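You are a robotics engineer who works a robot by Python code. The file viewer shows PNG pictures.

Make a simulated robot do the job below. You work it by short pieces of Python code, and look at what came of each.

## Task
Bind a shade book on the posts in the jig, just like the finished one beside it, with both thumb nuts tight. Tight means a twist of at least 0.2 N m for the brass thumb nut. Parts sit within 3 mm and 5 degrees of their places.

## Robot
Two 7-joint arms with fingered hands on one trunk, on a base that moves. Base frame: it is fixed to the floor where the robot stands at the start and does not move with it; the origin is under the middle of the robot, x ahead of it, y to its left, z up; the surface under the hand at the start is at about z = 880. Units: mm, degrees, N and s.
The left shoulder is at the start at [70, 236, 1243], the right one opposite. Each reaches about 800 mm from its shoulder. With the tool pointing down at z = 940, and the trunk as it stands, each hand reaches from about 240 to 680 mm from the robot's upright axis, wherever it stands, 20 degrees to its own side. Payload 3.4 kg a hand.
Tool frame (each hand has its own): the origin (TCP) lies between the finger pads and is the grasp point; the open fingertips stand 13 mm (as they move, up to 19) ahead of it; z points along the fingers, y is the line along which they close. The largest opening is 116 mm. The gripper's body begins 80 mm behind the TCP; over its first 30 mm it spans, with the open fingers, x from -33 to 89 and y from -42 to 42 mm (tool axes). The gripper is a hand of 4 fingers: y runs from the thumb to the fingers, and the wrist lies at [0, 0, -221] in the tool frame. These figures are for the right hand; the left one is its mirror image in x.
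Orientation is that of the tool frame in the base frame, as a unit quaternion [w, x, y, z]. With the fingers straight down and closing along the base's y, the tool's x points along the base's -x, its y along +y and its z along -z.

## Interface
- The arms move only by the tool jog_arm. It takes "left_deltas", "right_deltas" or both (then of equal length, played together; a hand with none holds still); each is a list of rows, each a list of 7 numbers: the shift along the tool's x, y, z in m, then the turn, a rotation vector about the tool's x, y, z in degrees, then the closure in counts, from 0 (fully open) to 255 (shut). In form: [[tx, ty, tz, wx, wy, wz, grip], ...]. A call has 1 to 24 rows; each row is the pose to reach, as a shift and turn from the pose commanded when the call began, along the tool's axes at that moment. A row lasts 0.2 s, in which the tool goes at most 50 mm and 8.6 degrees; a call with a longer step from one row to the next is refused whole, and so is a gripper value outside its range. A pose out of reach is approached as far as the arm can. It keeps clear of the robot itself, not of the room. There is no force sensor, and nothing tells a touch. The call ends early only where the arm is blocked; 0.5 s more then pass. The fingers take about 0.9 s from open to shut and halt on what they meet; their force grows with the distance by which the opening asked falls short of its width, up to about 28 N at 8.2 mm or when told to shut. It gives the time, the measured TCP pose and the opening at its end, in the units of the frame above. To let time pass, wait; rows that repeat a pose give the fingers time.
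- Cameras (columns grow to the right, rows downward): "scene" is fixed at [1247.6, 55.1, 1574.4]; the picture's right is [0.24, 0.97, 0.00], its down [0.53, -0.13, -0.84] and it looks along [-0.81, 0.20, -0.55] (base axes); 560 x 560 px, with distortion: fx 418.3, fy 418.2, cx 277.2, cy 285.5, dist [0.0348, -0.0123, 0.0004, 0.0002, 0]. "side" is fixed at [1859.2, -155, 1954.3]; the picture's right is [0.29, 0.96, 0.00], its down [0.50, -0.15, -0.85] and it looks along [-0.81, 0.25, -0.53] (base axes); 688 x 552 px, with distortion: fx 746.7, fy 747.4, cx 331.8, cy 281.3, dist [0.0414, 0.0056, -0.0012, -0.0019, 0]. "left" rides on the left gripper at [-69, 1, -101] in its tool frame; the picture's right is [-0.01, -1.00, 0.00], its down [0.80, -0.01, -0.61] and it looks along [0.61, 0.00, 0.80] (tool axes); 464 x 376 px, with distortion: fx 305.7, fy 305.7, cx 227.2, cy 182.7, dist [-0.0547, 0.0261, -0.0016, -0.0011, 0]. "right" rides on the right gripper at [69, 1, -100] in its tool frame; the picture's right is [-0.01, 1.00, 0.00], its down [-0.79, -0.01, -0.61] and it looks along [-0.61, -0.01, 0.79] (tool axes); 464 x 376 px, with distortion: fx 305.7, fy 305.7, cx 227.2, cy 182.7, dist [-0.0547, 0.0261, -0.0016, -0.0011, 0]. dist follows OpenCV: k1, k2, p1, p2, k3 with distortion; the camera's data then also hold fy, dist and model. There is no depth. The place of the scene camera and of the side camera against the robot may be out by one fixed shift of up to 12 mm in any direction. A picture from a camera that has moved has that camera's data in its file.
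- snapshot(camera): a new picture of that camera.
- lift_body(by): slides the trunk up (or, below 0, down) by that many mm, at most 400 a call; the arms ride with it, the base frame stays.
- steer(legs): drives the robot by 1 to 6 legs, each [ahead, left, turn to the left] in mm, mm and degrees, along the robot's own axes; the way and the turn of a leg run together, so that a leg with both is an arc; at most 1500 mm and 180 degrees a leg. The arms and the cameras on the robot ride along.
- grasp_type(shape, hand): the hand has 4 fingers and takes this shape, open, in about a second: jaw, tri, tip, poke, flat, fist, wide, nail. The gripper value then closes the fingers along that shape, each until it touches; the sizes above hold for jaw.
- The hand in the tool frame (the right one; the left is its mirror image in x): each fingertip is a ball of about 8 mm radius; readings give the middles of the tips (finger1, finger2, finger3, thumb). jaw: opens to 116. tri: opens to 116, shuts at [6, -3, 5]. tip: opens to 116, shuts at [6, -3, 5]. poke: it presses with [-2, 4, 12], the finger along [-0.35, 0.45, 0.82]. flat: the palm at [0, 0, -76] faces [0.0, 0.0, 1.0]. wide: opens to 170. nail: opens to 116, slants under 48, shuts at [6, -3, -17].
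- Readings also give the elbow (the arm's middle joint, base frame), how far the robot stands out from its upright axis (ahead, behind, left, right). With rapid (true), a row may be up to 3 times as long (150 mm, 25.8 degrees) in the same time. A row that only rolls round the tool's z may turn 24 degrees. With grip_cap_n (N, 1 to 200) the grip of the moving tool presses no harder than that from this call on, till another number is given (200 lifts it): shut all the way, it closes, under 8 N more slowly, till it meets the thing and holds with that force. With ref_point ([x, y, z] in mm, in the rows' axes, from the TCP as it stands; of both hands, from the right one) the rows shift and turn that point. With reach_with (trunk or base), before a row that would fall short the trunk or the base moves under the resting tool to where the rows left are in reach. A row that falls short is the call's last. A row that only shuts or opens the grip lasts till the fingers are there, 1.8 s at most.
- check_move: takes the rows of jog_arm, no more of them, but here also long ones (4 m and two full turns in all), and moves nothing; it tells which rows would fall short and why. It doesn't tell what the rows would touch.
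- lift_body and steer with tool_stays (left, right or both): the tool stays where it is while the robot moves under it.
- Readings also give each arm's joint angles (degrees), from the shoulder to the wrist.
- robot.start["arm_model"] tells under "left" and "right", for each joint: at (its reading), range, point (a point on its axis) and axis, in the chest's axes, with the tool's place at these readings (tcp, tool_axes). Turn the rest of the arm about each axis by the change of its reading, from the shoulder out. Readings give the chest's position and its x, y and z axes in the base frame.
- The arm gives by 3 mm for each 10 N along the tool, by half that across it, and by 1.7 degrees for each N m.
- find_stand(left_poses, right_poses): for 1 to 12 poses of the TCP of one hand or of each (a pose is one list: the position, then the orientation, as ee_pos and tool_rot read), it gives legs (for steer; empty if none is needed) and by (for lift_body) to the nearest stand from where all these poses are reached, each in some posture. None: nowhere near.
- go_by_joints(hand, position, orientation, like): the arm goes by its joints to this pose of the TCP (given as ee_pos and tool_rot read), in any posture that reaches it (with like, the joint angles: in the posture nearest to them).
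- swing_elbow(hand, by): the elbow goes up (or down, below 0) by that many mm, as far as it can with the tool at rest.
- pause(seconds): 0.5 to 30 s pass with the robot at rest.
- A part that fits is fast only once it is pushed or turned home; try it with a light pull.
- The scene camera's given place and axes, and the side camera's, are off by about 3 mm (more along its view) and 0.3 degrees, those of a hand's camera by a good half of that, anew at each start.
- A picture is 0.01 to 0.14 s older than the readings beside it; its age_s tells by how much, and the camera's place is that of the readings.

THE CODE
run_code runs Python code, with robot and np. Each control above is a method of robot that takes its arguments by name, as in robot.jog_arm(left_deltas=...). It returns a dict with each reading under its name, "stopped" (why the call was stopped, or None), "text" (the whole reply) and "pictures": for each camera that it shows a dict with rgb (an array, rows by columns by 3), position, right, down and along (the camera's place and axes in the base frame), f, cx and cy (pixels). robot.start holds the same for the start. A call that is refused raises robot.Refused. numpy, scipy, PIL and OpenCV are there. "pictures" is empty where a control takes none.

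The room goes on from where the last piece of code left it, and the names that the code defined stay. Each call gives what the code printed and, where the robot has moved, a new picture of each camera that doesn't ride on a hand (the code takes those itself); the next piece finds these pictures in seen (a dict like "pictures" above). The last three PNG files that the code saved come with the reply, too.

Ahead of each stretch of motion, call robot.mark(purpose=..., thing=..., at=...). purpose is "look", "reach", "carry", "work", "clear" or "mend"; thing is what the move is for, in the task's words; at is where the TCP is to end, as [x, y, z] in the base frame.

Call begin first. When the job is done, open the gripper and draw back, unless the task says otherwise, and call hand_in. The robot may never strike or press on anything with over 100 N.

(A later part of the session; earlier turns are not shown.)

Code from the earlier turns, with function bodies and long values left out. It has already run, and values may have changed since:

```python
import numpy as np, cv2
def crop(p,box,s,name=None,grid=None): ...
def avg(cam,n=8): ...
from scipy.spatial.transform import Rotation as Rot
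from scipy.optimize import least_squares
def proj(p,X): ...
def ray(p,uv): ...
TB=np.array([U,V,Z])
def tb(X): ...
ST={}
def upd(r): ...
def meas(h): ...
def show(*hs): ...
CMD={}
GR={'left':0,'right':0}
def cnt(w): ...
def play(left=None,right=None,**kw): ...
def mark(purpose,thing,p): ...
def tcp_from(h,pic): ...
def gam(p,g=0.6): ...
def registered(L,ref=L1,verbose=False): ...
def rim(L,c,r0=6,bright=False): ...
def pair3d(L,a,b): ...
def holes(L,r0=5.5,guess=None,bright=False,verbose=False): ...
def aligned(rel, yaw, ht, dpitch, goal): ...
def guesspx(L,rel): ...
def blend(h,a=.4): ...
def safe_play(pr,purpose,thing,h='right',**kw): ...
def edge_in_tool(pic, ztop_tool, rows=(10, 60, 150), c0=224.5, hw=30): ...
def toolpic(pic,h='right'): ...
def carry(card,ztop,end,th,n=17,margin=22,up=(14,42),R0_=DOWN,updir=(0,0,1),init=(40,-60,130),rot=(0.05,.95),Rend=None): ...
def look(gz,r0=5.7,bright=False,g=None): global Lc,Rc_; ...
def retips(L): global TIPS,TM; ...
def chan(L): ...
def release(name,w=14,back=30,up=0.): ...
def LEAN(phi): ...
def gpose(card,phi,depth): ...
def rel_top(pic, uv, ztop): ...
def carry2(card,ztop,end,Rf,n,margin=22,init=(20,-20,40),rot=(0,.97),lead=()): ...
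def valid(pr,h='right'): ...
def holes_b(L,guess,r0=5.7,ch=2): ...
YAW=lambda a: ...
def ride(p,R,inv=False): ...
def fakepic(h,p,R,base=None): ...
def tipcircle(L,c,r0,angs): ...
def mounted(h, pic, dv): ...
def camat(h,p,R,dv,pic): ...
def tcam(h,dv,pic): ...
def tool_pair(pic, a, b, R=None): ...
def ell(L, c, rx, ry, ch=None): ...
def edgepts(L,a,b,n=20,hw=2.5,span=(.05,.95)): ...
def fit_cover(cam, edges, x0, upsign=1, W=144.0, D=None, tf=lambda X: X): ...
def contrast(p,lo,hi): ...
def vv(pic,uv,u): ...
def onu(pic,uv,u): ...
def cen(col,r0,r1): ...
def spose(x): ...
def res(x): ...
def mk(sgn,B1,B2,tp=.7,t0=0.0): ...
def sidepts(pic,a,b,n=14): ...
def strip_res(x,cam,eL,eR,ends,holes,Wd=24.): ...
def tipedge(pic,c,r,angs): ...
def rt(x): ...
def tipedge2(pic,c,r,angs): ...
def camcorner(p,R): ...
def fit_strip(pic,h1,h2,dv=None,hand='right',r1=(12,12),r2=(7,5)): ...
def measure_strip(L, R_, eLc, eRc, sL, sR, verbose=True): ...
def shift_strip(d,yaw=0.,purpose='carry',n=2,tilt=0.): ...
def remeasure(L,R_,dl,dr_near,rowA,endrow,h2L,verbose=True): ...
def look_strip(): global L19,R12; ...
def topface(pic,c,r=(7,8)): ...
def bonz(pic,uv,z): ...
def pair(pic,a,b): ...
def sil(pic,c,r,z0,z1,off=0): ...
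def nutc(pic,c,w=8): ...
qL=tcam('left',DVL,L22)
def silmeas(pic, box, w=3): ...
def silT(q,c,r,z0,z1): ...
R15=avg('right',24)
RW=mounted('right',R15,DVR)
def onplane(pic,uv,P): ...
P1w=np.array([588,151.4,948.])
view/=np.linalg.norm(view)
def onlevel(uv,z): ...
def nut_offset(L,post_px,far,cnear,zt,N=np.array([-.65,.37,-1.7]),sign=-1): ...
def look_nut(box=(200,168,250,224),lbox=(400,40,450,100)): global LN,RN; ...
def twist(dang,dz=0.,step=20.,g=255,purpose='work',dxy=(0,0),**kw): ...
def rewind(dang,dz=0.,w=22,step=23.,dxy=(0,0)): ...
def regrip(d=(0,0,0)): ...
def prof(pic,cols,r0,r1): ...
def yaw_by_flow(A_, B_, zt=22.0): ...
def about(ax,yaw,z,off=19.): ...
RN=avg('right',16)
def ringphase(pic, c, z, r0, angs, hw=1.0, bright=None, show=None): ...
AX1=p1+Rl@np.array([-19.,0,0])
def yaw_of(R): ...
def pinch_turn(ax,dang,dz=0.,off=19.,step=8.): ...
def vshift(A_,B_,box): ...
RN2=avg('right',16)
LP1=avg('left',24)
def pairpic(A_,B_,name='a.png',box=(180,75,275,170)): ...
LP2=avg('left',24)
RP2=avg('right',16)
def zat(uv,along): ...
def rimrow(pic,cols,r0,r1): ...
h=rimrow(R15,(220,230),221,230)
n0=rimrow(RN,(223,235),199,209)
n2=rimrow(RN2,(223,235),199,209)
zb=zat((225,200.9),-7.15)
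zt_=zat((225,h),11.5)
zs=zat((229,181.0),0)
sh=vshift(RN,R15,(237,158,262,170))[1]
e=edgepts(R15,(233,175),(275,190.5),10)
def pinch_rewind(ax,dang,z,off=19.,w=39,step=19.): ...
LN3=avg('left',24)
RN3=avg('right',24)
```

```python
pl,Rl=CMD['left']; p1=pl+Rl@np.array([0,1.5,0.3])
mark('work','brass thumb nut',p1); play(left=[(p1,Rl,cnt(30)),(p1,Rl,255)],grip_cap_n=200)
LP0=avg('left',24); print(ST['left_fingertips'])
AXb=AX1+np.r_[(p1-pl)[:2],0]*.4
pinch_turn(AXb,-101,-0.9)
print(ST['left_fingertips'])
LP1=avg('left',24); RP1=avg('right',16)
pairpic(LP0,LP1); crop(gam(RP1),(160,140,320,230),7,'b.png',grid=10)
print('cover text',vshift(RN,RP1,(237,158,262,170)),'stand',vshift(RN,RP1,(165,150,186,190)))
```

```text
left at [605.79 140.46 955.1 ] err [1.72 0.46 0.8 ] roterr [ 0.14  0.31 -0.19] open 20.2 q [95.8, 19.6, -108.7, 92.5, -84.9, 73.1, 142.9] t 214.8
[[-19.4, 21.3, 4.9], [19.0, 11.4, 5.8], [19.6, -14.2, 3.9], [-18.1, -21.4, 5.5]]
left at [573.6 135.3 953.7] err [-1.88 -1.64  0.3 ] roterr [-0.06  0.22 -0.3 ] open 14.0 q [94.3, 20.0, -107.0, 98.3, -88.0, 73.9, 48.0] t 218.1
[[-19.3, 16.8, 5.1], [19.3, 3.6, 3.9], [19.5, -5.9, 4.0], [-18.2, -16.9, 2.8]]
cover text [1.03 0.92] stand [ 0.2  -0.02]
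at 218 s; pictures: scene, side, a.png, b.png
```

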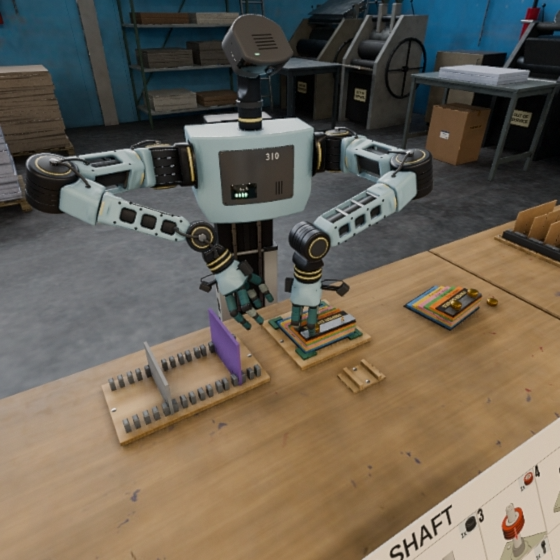

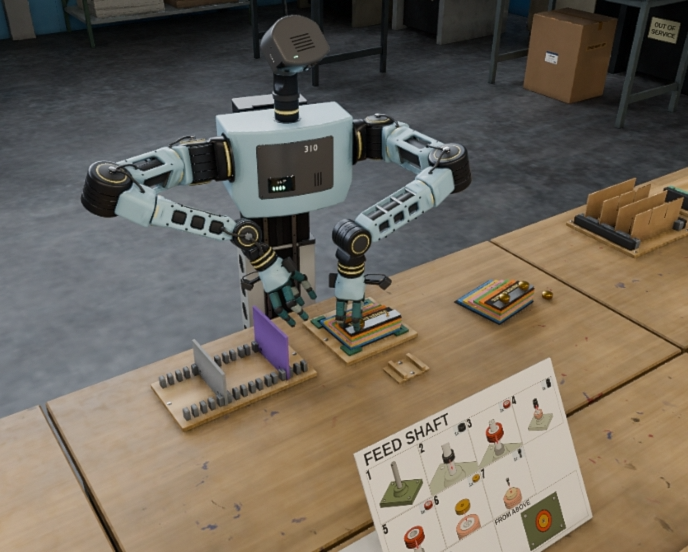

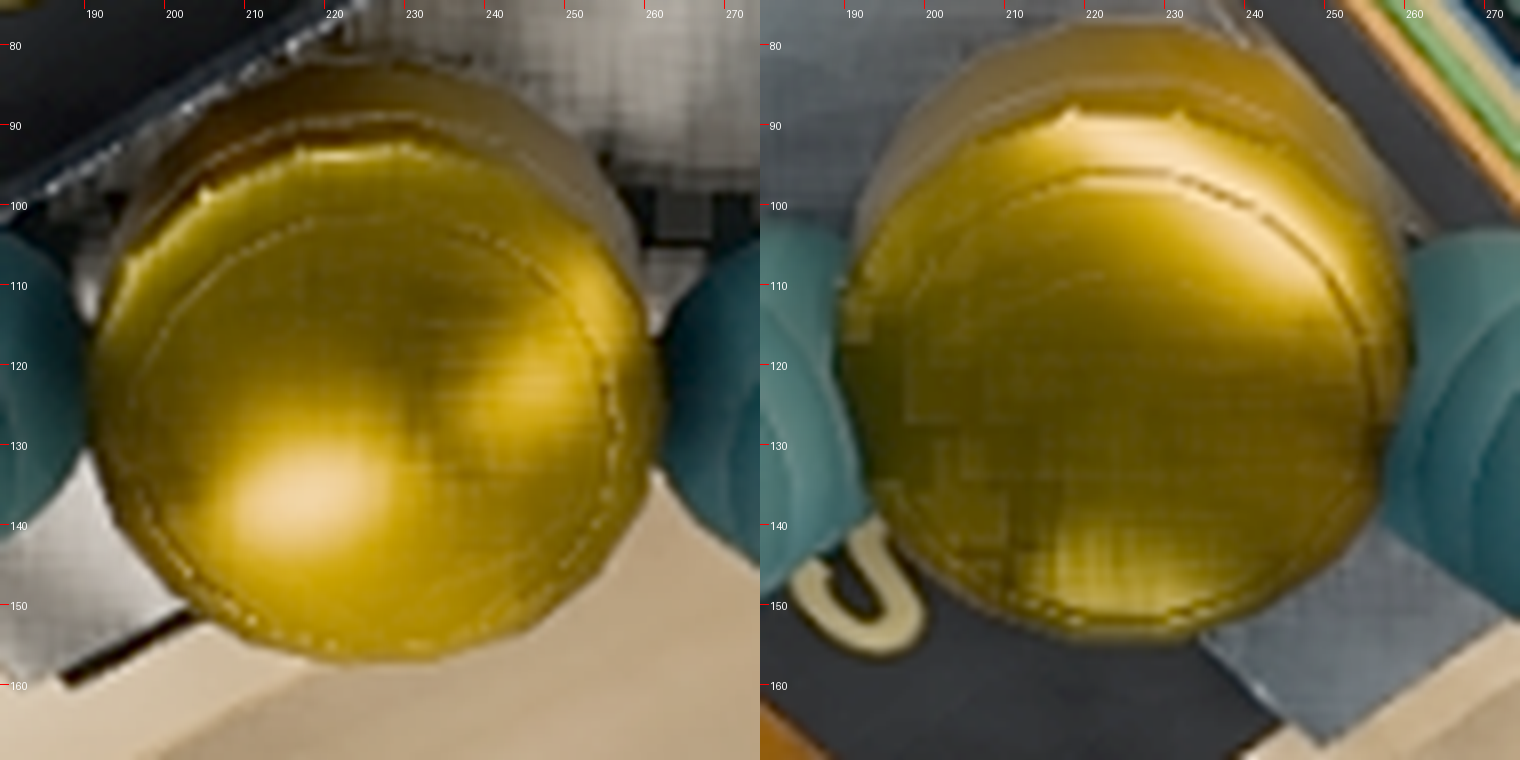

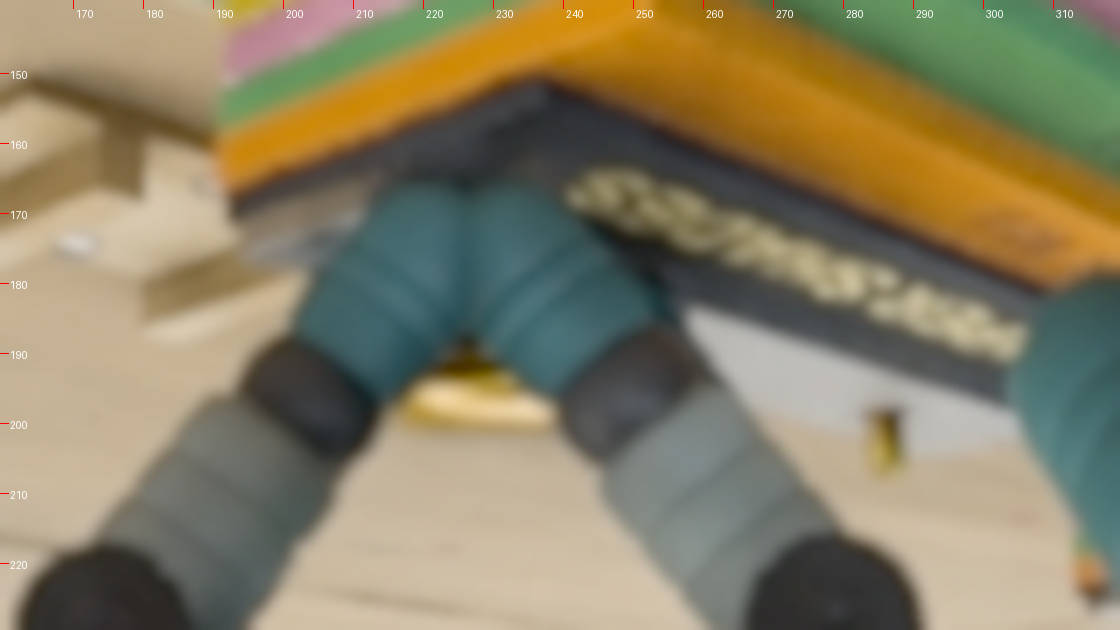

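```python
pinch_turn(AX1+np.array([.3,.3,0]),-34,-0.3)
print(ST['left_fingertips'])
LP2=avg('left',24); RP2=avg('right',16)
pairpic(LP1,LP2); crop(gam(RP2),(160,140,320,230),7,'b.png',grid=10)
print('cover text',vshift(RN,RP2,(237,158,262,170)),'stand',vshift(RN,RP2,(165,150,186,190)))
```

```text
left at [568.6  148.42 953.1 ] err [-1.95  1.05 -0.  ] roterr [ 0.12  0.23 -0.35] open 14.1 q [94.1, 22.0, -106.8, 101.1, -89.1, 74.5, 14.9] t 219.6
[[-19.3, 16.8, 5.1], [19.3, 3.6, 3.9], [19.5, -5.9, 4.0], [-18.2, -16.9, 2.8]]
cover text [-2.21  1.32] stand [-0.02 -0.05]
at 220 s; pictures: scene, side, a.png, b.png
```

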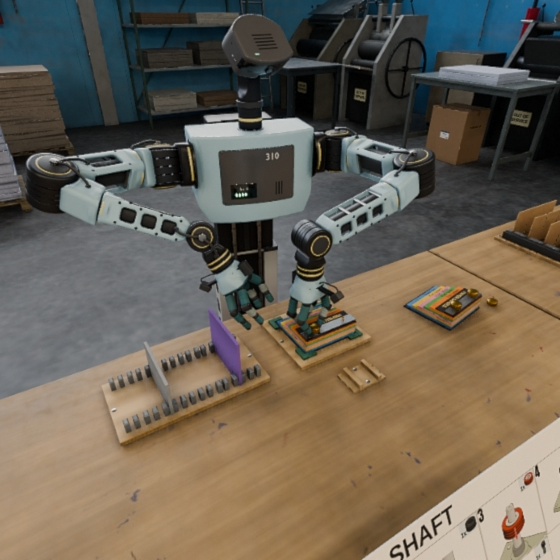

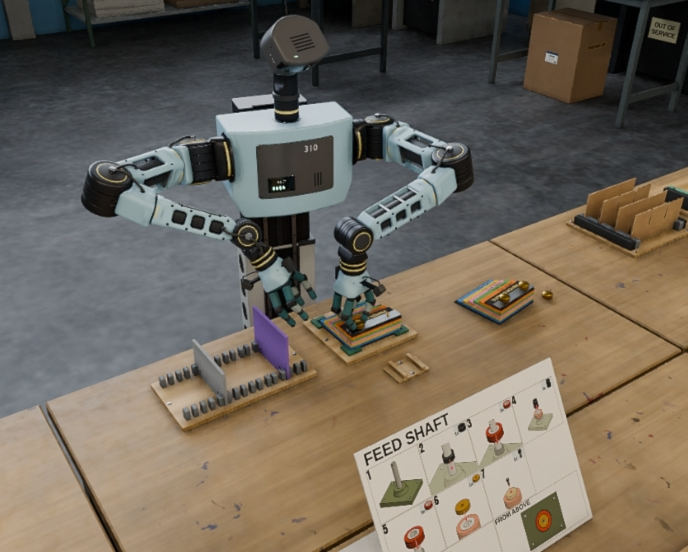

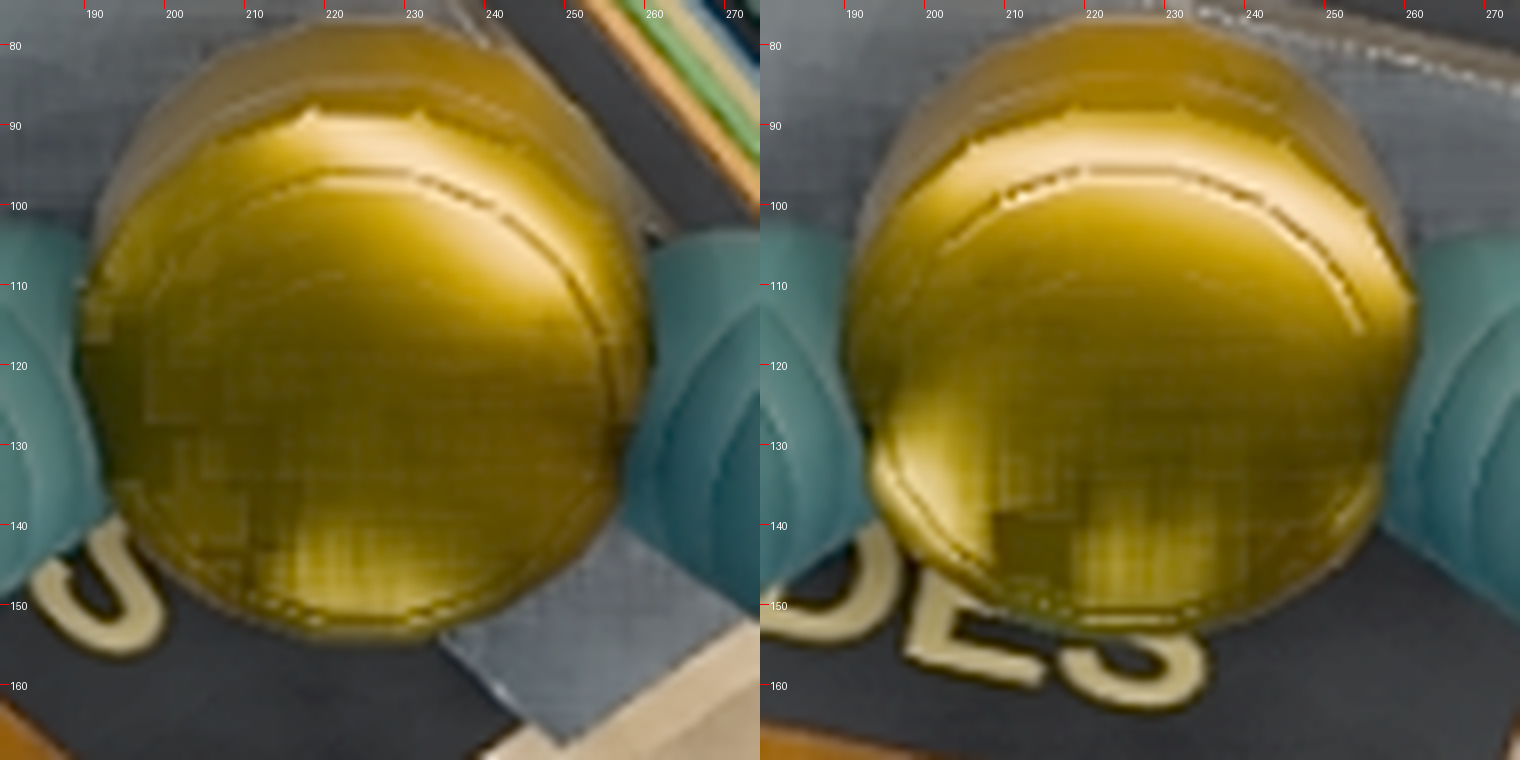

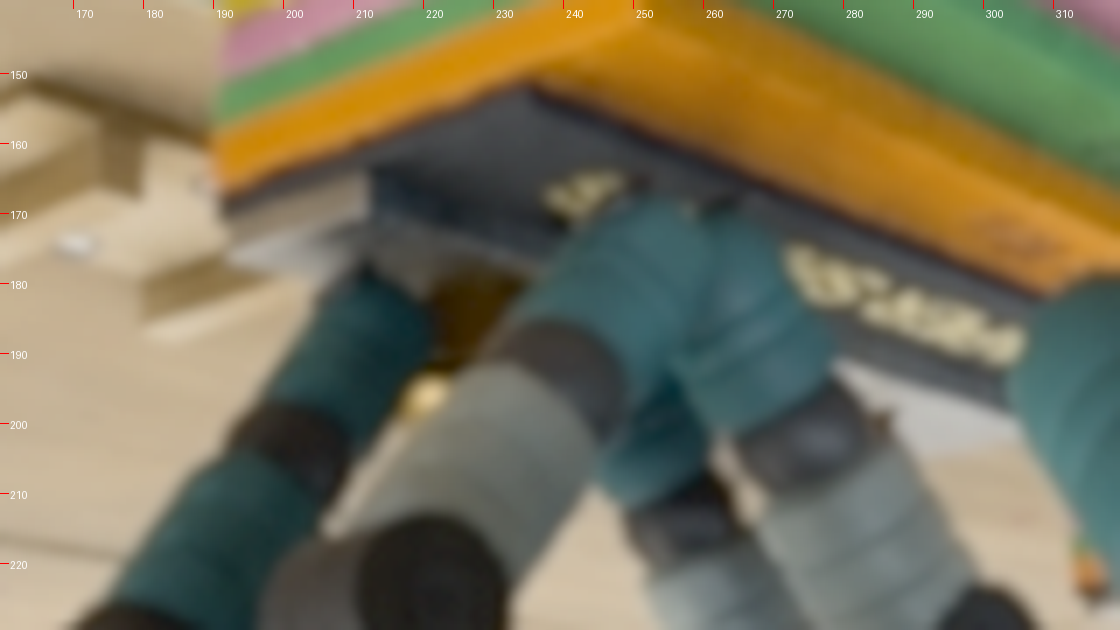

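```python
pinch_turn(AX1,-101,-0.3)
print(ST['left_fingertips'])
LP3=avg('left',24); RP3=avg('right',16)
pairpic(LP2,LP3); crop(gam(RP3),(160,140,320,230),7,'b.png',grid=10)
print('nut',vshift(RN,RP3,(215,186,230,204)),'cover text',vshift(RN,RP3,(237,158,262,170)),'stand',vshift(RN,RP3,(165,150,186,190)))
```

```text
left at [588.25 177.67 953.5 ] err [0.16 7.33 0.7 ] roterr [0.92 0.13 0.48] open 12.2 q [93.5, 26.6, -106.9, 101.4, -89.9, 75.3, -89.5] t 223.0
[[-18.9, 12.3, 2.2], [18.2, -4.2, 0.1], [18.9, -8.7, 5.2], [-18.1, -11.4, 1.1]]
nut [-4.92 -3.18] cover text [-4.47 -0.65] stand [-1.77 -0.54]
at 223 s; pictures: scene, side, a.png, b.png
```

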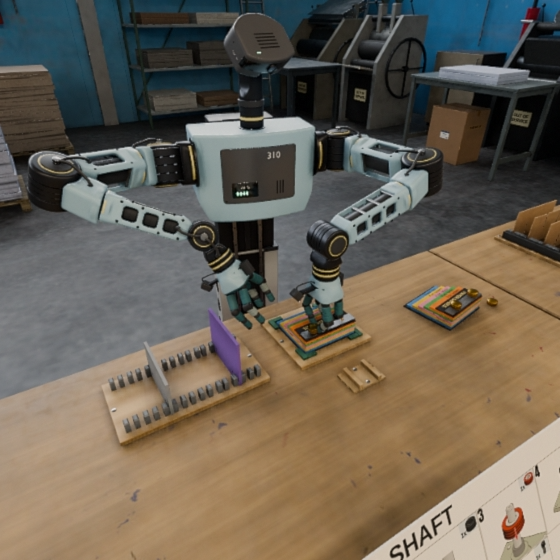

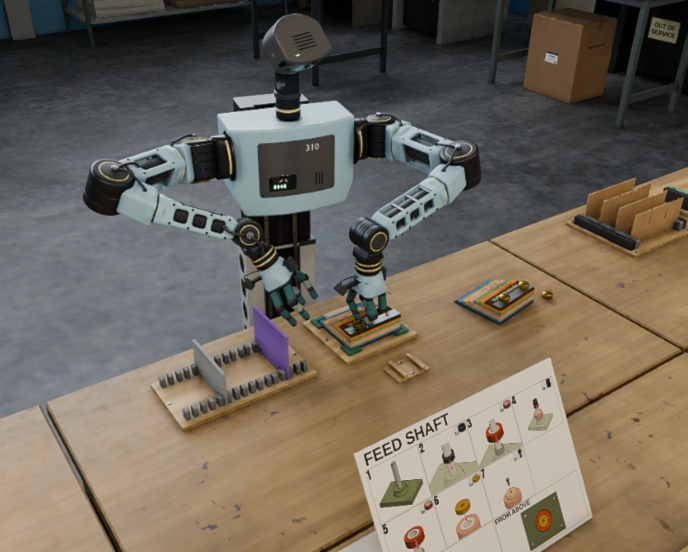

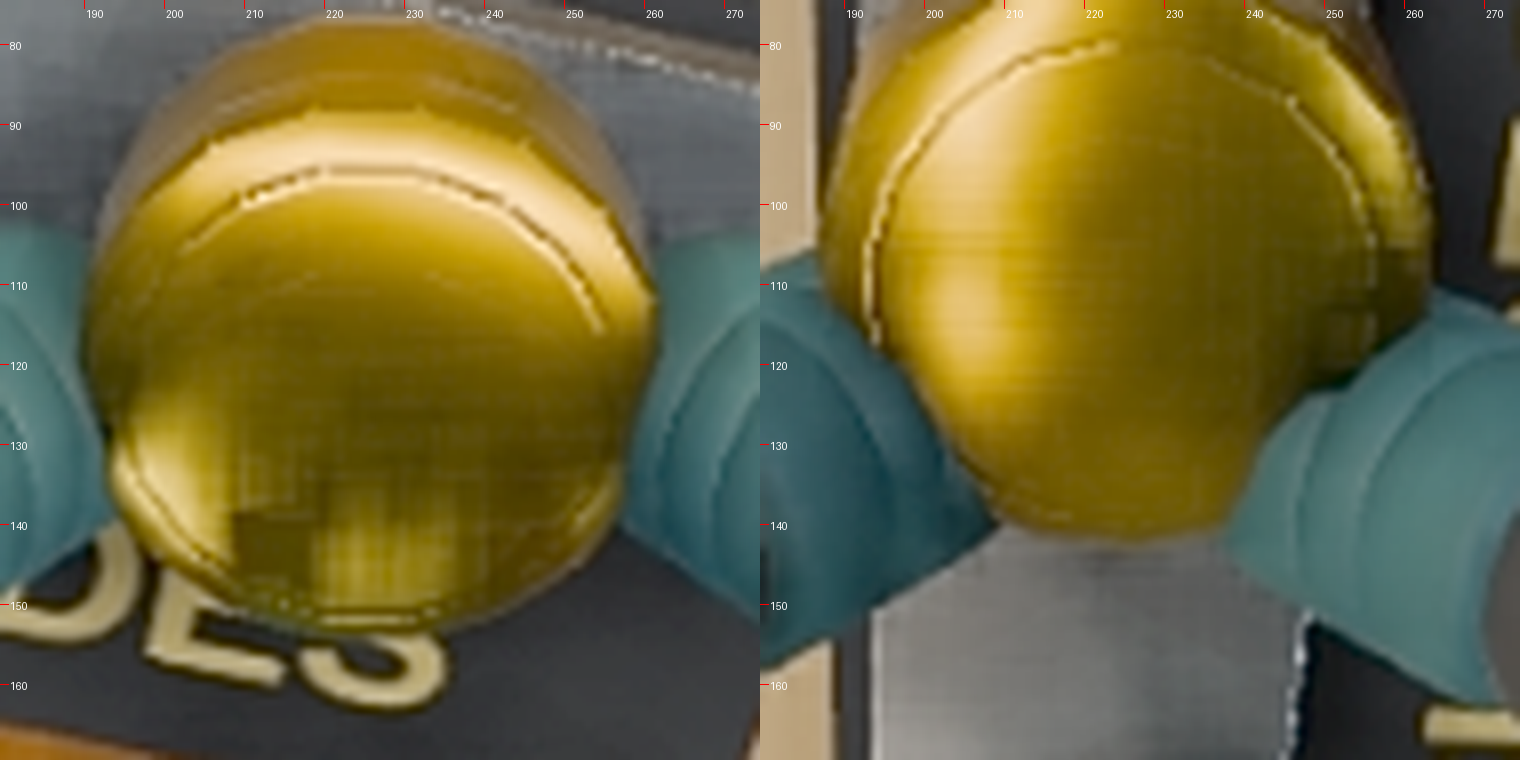

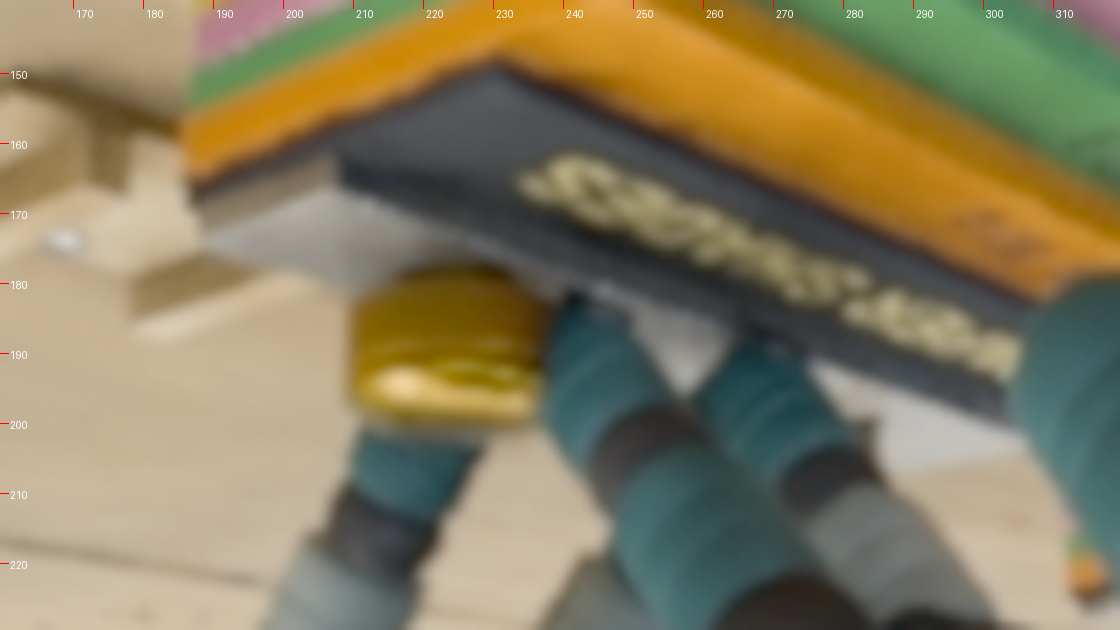

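```python
pl,Rl=CMD['left']
mark('work','brass thumb nut',pl+[0,0,1]); play(left=[(pl,Rl,cnt(39)),(pl+[0,0,1.],Rl,cnt(39))])
print(ST['left_fingertips']); show()
LN4=avg('left',24); RN4=avg('right',24)
crop(gam(LN4),(0,0,464,376),2,'a.png',grid=20); crop(gam(RN4),(130,0,464,230),4,'b.png',grid=20); pairpic(LP2,LN4,'c.png',box=(180,65,275,165))
print('nut',vshift(RN,RN4,(217,186,238,204)),'cover text',vshift(RN,RN4,(237,158,262,170)),'stand',vshift(RN,RN4,(165,150,186,190)))
```

```text
left at [589.09 170.1  952.9 ] err [ 0.99 -0.24 -0.9 ] roterr [ 0.14 -0.18 -0.1 ] open 39.2 q [93.5, 26.5, -106.7, 101.6, -90.3, 74.6, -89.6] t 224.5
[[-19.1, 28.0, 4.9], [18.9, 26.9, 4.7], [18.0, -28.0, 5.4], [-17.8, -28.4, 5.1]]
left [589.09 170.1  952.9 ] x [-0.033, 0.999, 0.002] z [0.003, 0.002, -1.0] open 39.2 q [93.5, 26.5, -106.7, 101.6, -90.3, 74.6, -89.6] elb [ 547.74  461.92 1257.9 ]
right [495.63  53.74 977.9 ] x [-0.579, -0.582, -0.571] z [0.404, 0.404, -0.821] open 72.0 q [107.4, 57.1, -128.5, 139.3, 56.1, -36.7, -53.7] elb [ 270.37 -280.72 1282.1 ]
t 224.5 stopped None chest [ 154.69  215.02 1248.1 ]
nut [-0.94 -2.21] cover text [-1.2  -0.05] stand [ 0.05 -0.01]
at 225 s; pictures: scene, side, a.png, b.png, c.png
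```

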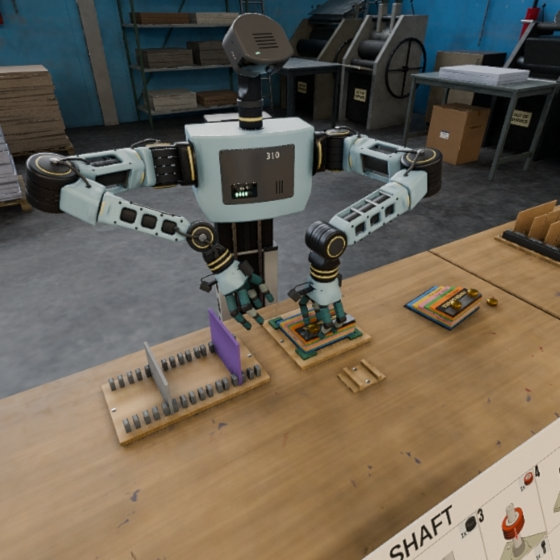

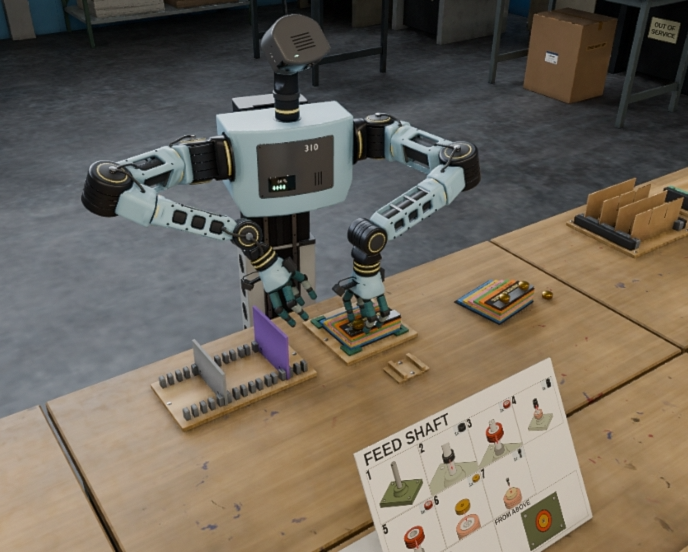

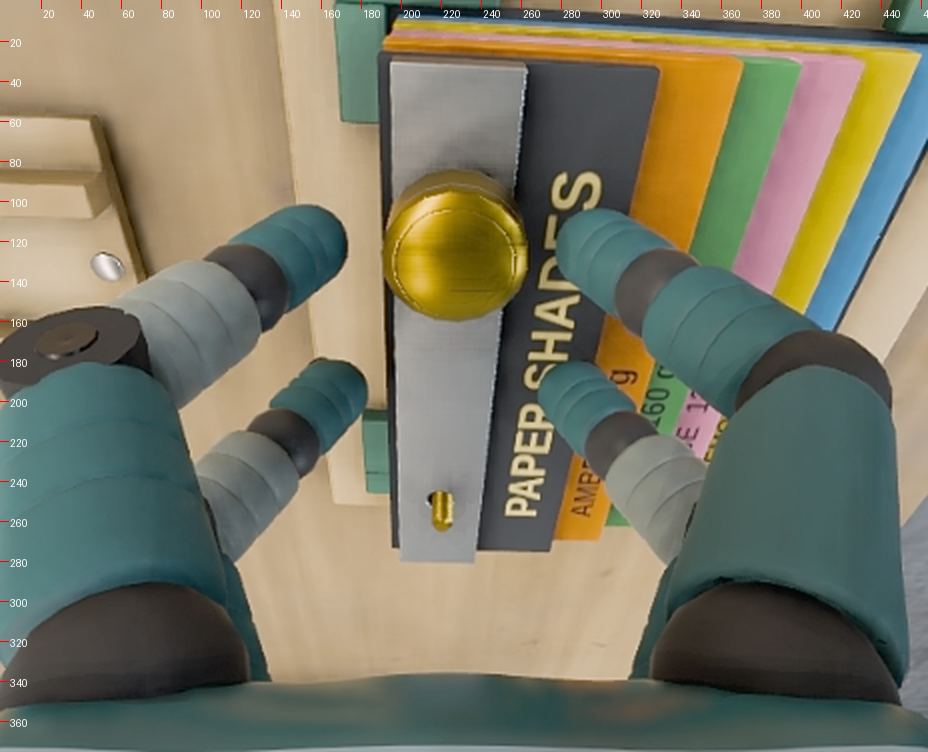

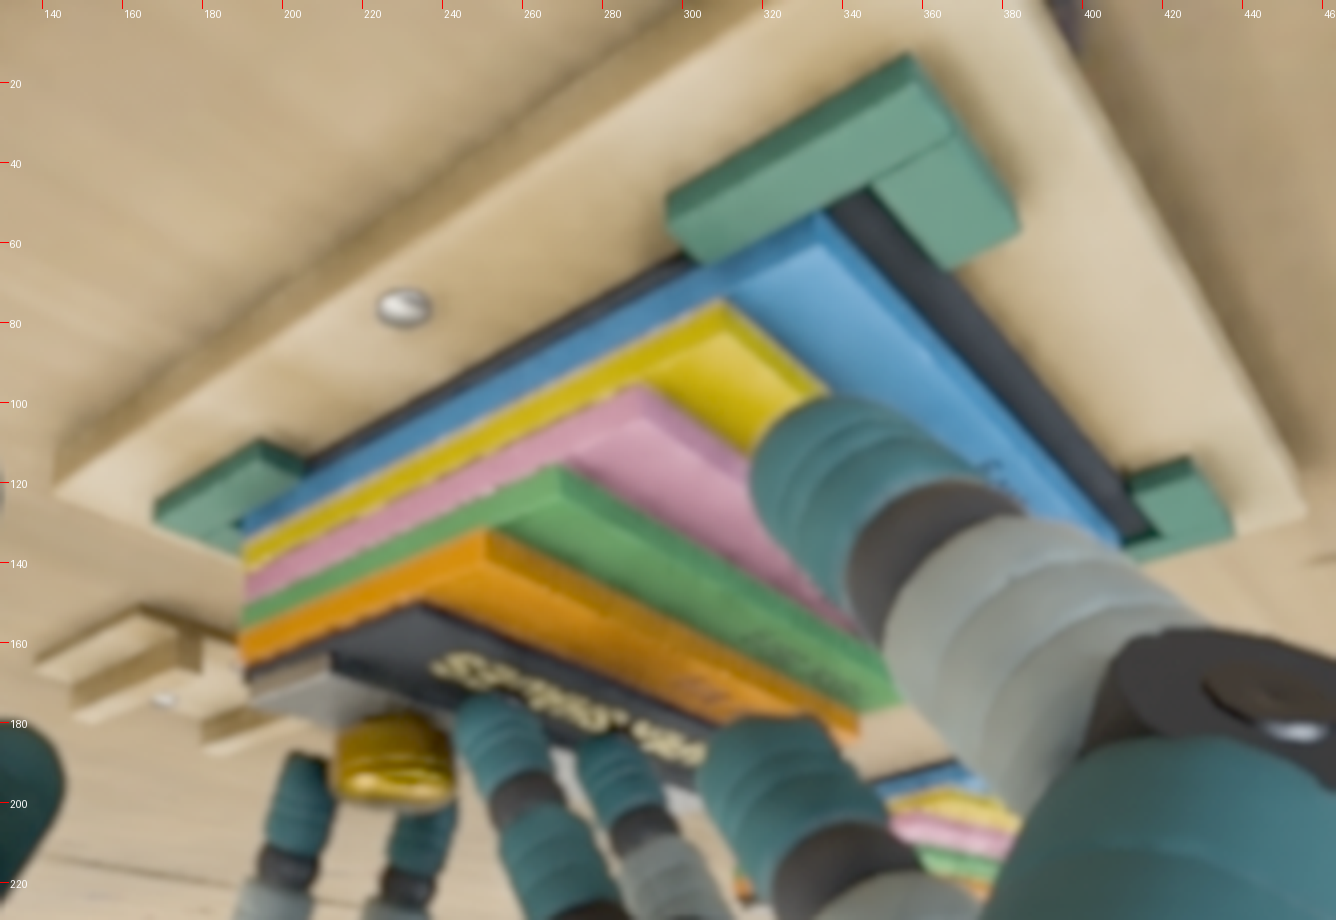

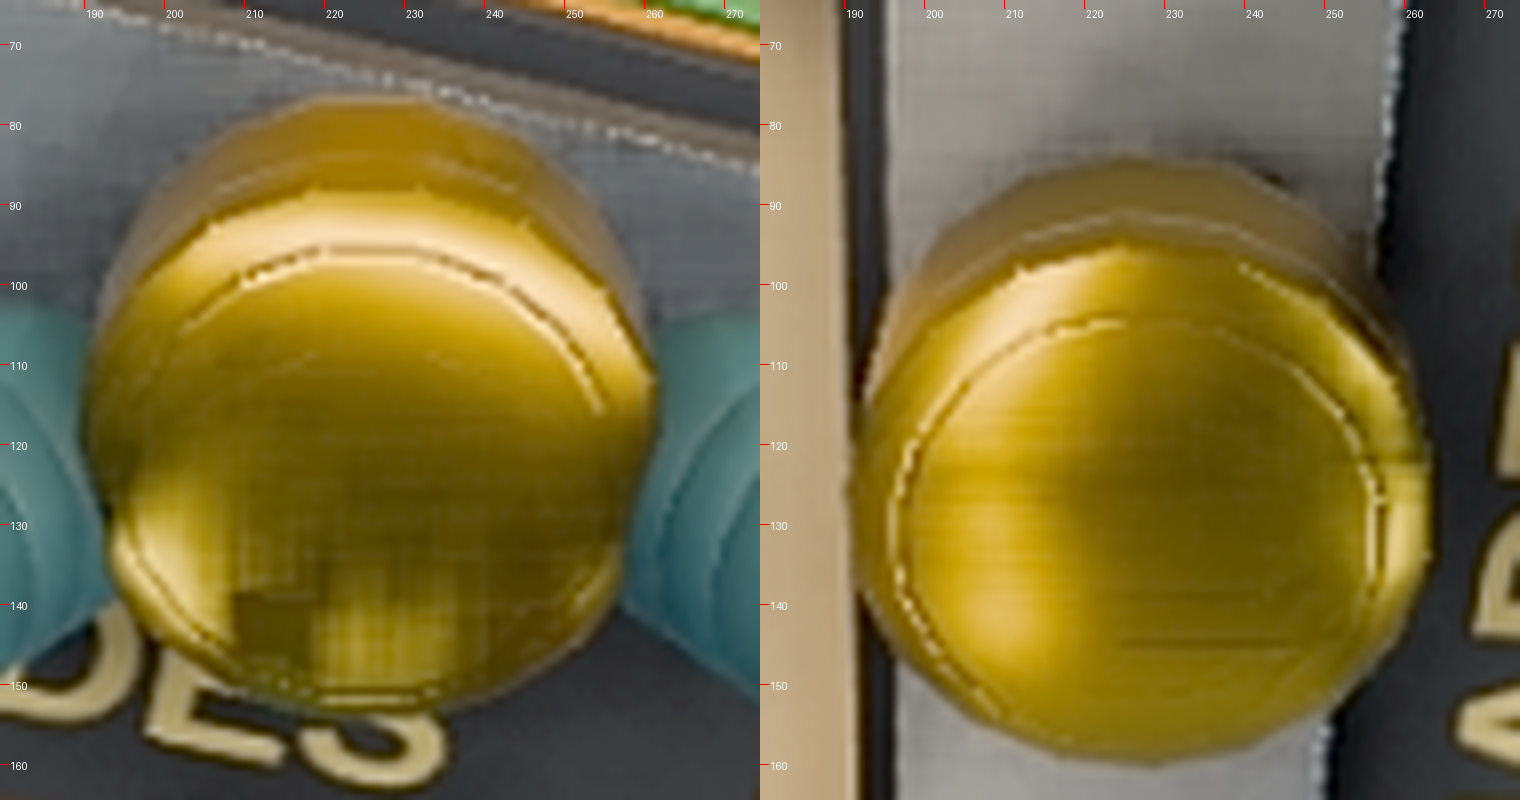

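```python
def fitnut(b,r=13.4,x0=-19):
    s=least_squares(lambda x:silT(qL,x[:2],r,x[2]+x[3],x[2])-b,[x0,0.1,.5,12],diff_step=1e-4); return s.x
print('now',fitnut([190.5,263.7,83.7,160.3]))
print('first pinch, open',fitnut([191.7,263.3,79.5,155.3]))
print('LN2',fitnut([190,262.5,80.5,157.7]),'LN3',fitnut([184.3,256.3,81.7,157.7]))
for uv in [(19,27.7,5),(-19,27.7,5),(-19,-27.7,5)]: print(np.ravel(proj(qL,np.array(uv,float))))
def hand_yaw(L):
    pass
crop(gam(LN4),(120,90,330,165),7,'a.png',grid=10)
```

```text
now [-19.48  -0.6   -2.8   12.84]
first pinch, open [-19.72  -0.75   0.48  13.46]
LN2 [-19.71  -0.29  -1.28  14.12] LN3 [-19.26   1.93  -0.61  13.38]
[164.66 198.72]
[153.28 123.19]
[297.55 124.47]
at 225 s; pictures: a.png
```

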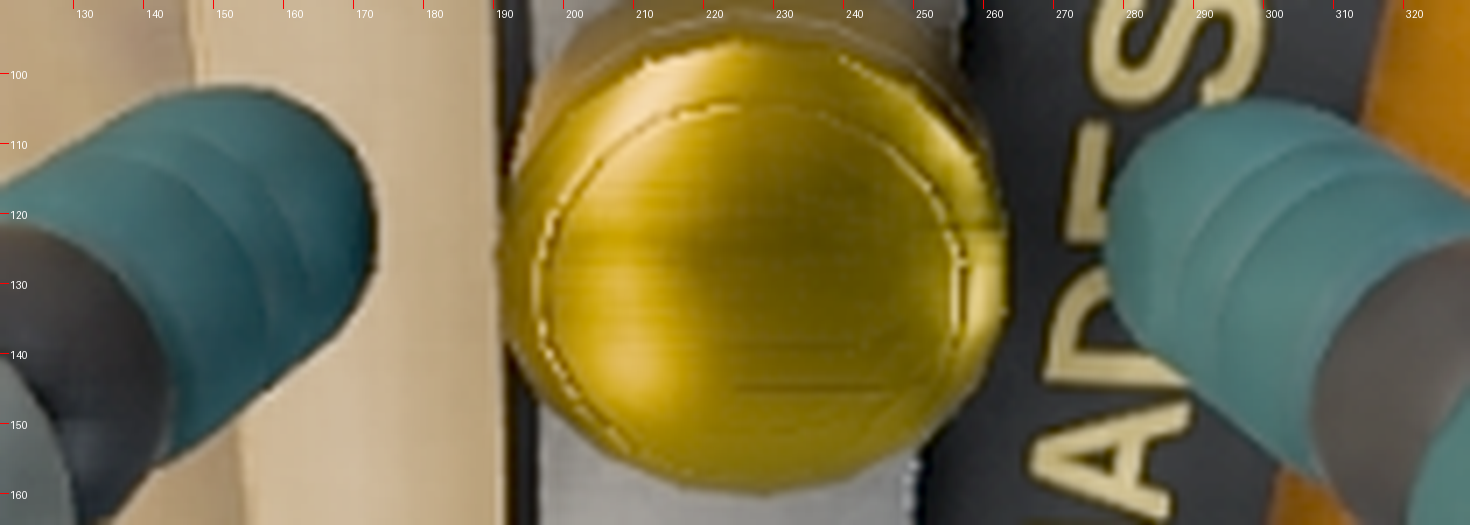

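```python
pl,Rl=CMD['left']; p1=pl+Rl@np.array([0,-.6,0.3])
mark('work','brass thumb nut',p1); play(left=[(p1,Rl,cnt(30)),(p1,Rl,255),(p1,Rl,255),(p1,Rl,255)],grip_cap_n=200)
LP0=avg('left',24); print(ST['left_fingertips'])
AXc=p1+Rl@np.array([-19.,0,0])
pinch_turn(AXc,-12,-0.3,step=5)
print(ST['left_fingertips'])
LP1=avg('left',24); RP1=avg('right',16)
pairpic(LP0,LP1); crop(gam(RP1),(160,140,320,230),7,'b.png',grid=10)
print('nut',vshift(RN4,RP1,(217,186,234,204)),'cover text',vshift(RN4,RP1,(237,158,262,170)),'stand',vshift(RN4,RP1,(165,150,186,190)))
print([np.round(np.degrees(Rot.from_matrix(tcp_from('left',P_)[1]@Rl.T).as_rotvec()),2) for P_ in (LN4,LP0,LP1)])
```

```text
left at [588.93 170.25 953.4 ] err [ 1.43 -0.06 -0.1 ] roterr [ 0.14 -0.18 -0.1 ] open 19.5 q [93.5, 26.5, -106.7, 101.6, -90.2, 74.7, -89.6] t 226.1
[[-18.8, 18.4, 5.1], [19.0, 13.4, 4.9], [18.9, -10.0, 4.7], [-17.4, -20.0, 3.3]]
left at [592.49 169.59 952.2 ] err [ 1.03 -0.45 -1.  ] roterr [ 0.16 -0.04 -0.01] open 17.9 q [95.3, 25.8, -108.1, 100.7, -88.4, 73.9, -102.3] t 227.4
[[-18.1, 14.1, 2.2], [19.0, 4.9, 2.5], [19.7, -4.1, 1.7], [-17.5, -16.3, 1.3]]
nut [3.45 0.1 ] cover text [ 0.13 -0.23] stand [-0.23 -0.17]
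[array([ 0.2 , -0.09, -0.08]), array([ 0.22, -0.06, -0.12]), array([  0.36,   0.11, -11.86])]
at 227 s; pictures: scene, side, a.png, b.png
```

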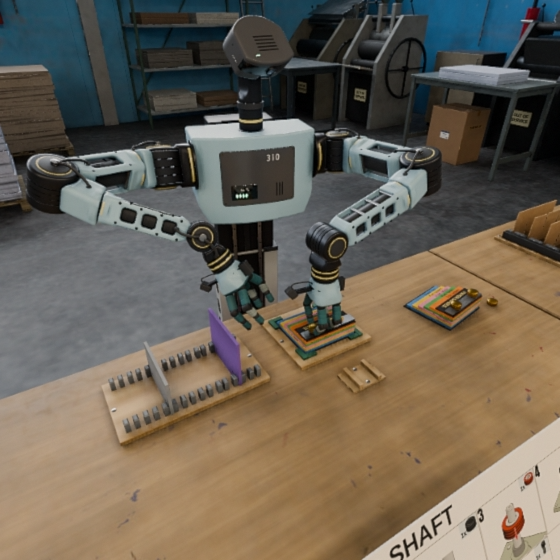

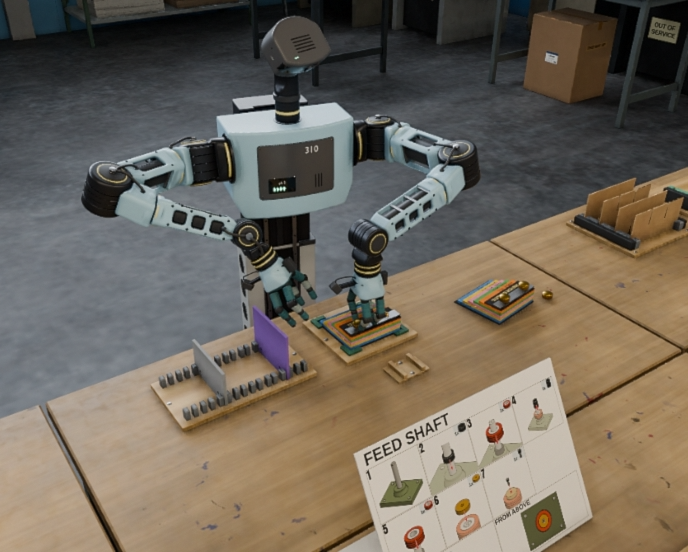

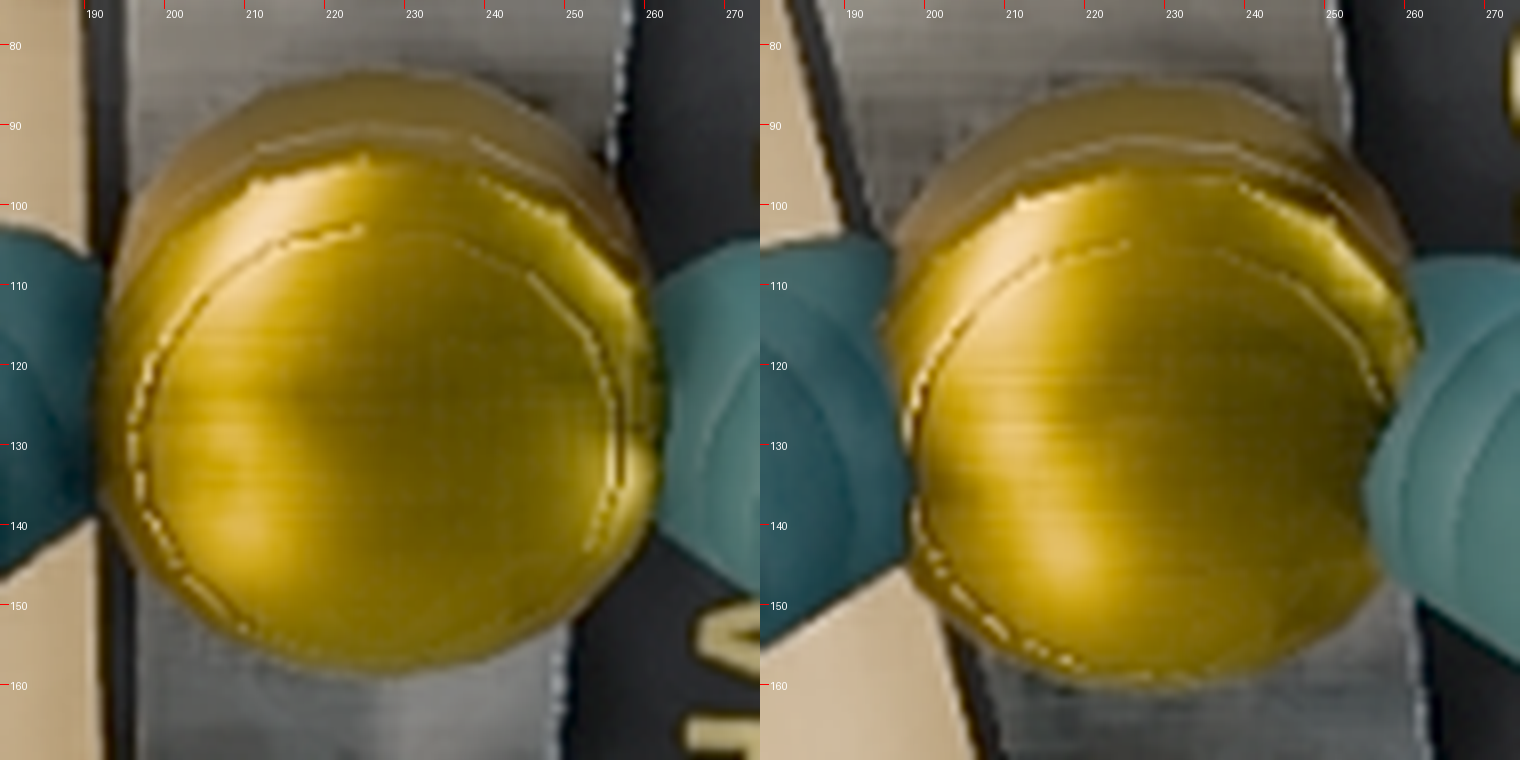

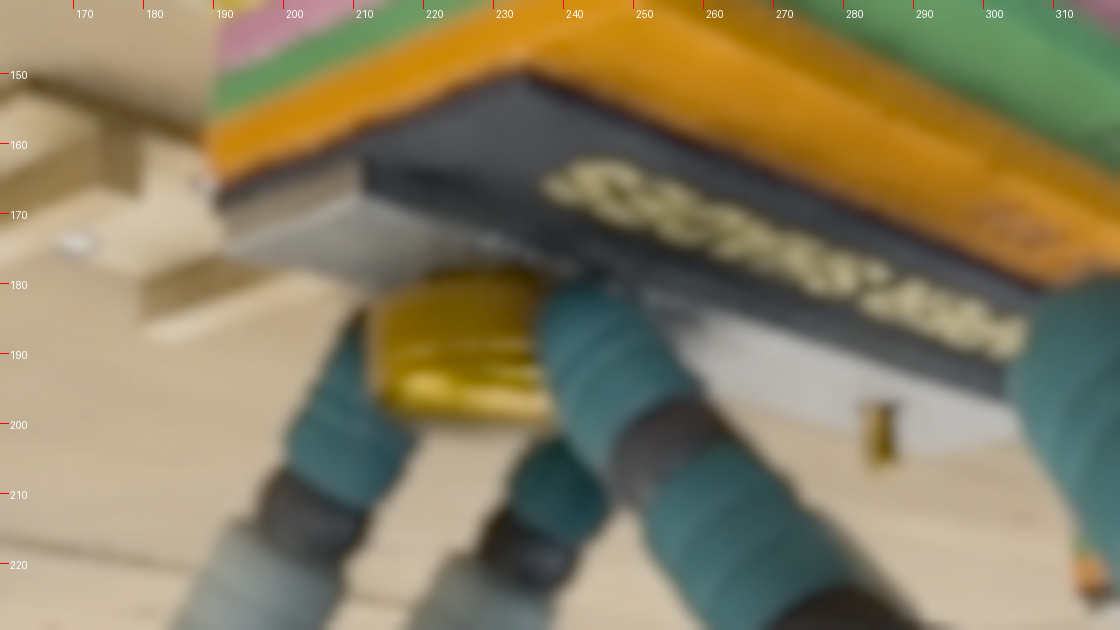

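```python
def lagread(L):
    Rc=CMD['left'][1]; a=np.degrees(Rot.from_matrix(tcp_from('left',L)[1]@Rc.T).as_rotvec())[2]; b=np.degrees(Rot.from_matrix(meas('left')[1]@Rc.T).as_rotvec())[2]
    e=Rc.T@((tcp_from('left',L)[0]+meas('left')[0])/2-CMD['left'][0]); print('lag',round(a,2),round(b,2),'err in tool',e)
AXc=AXc+np.r_[(CMD['left'][1]@np.array([0,-.4,0]))[:2],0]
pinch_turn(AXc,-12,-0.9,step=5)
print(ST['left_fingertips'])
LP2=avg('left',24); RP2=avg('right',16); lagread(LP2)
pairpic(LP1,LP2); crop(gam(RP2),(160,140,320,230),7,'b.png',grid=10)
print('cover text',vshift(RN4,RP2,(237,158,262,170)),'stand',vshift(RN4,RP2,(165,150,186,190)),'post2',vshift(RP1,RP2,(279,194,293,209)))
```

```text
left at [595.79 168.06 953.2 ] err [ 0.9  -0.95  0.9 ] roterr [ 0.31 -0.11  0.16] open 17.8 q [94.9, 25.7, -107.7, 99.8, -88.5, 74.1, -114.8] t 228.6
[[-18.1, 14.1, 2.2], [19.0, 4.9, 2.5], [19.7, -4.1, 1.7], [-17.5, -16.3, 1.3]]
lag 0.1 0.16 err in tool [-0.33  0.4   0.11]
cover text [ 0.35 -0.31] stand [-0.19 -0.13] post2 [-0.01 -0.09]
at 229 s; pictures: scene, side, a.png, b.png
```

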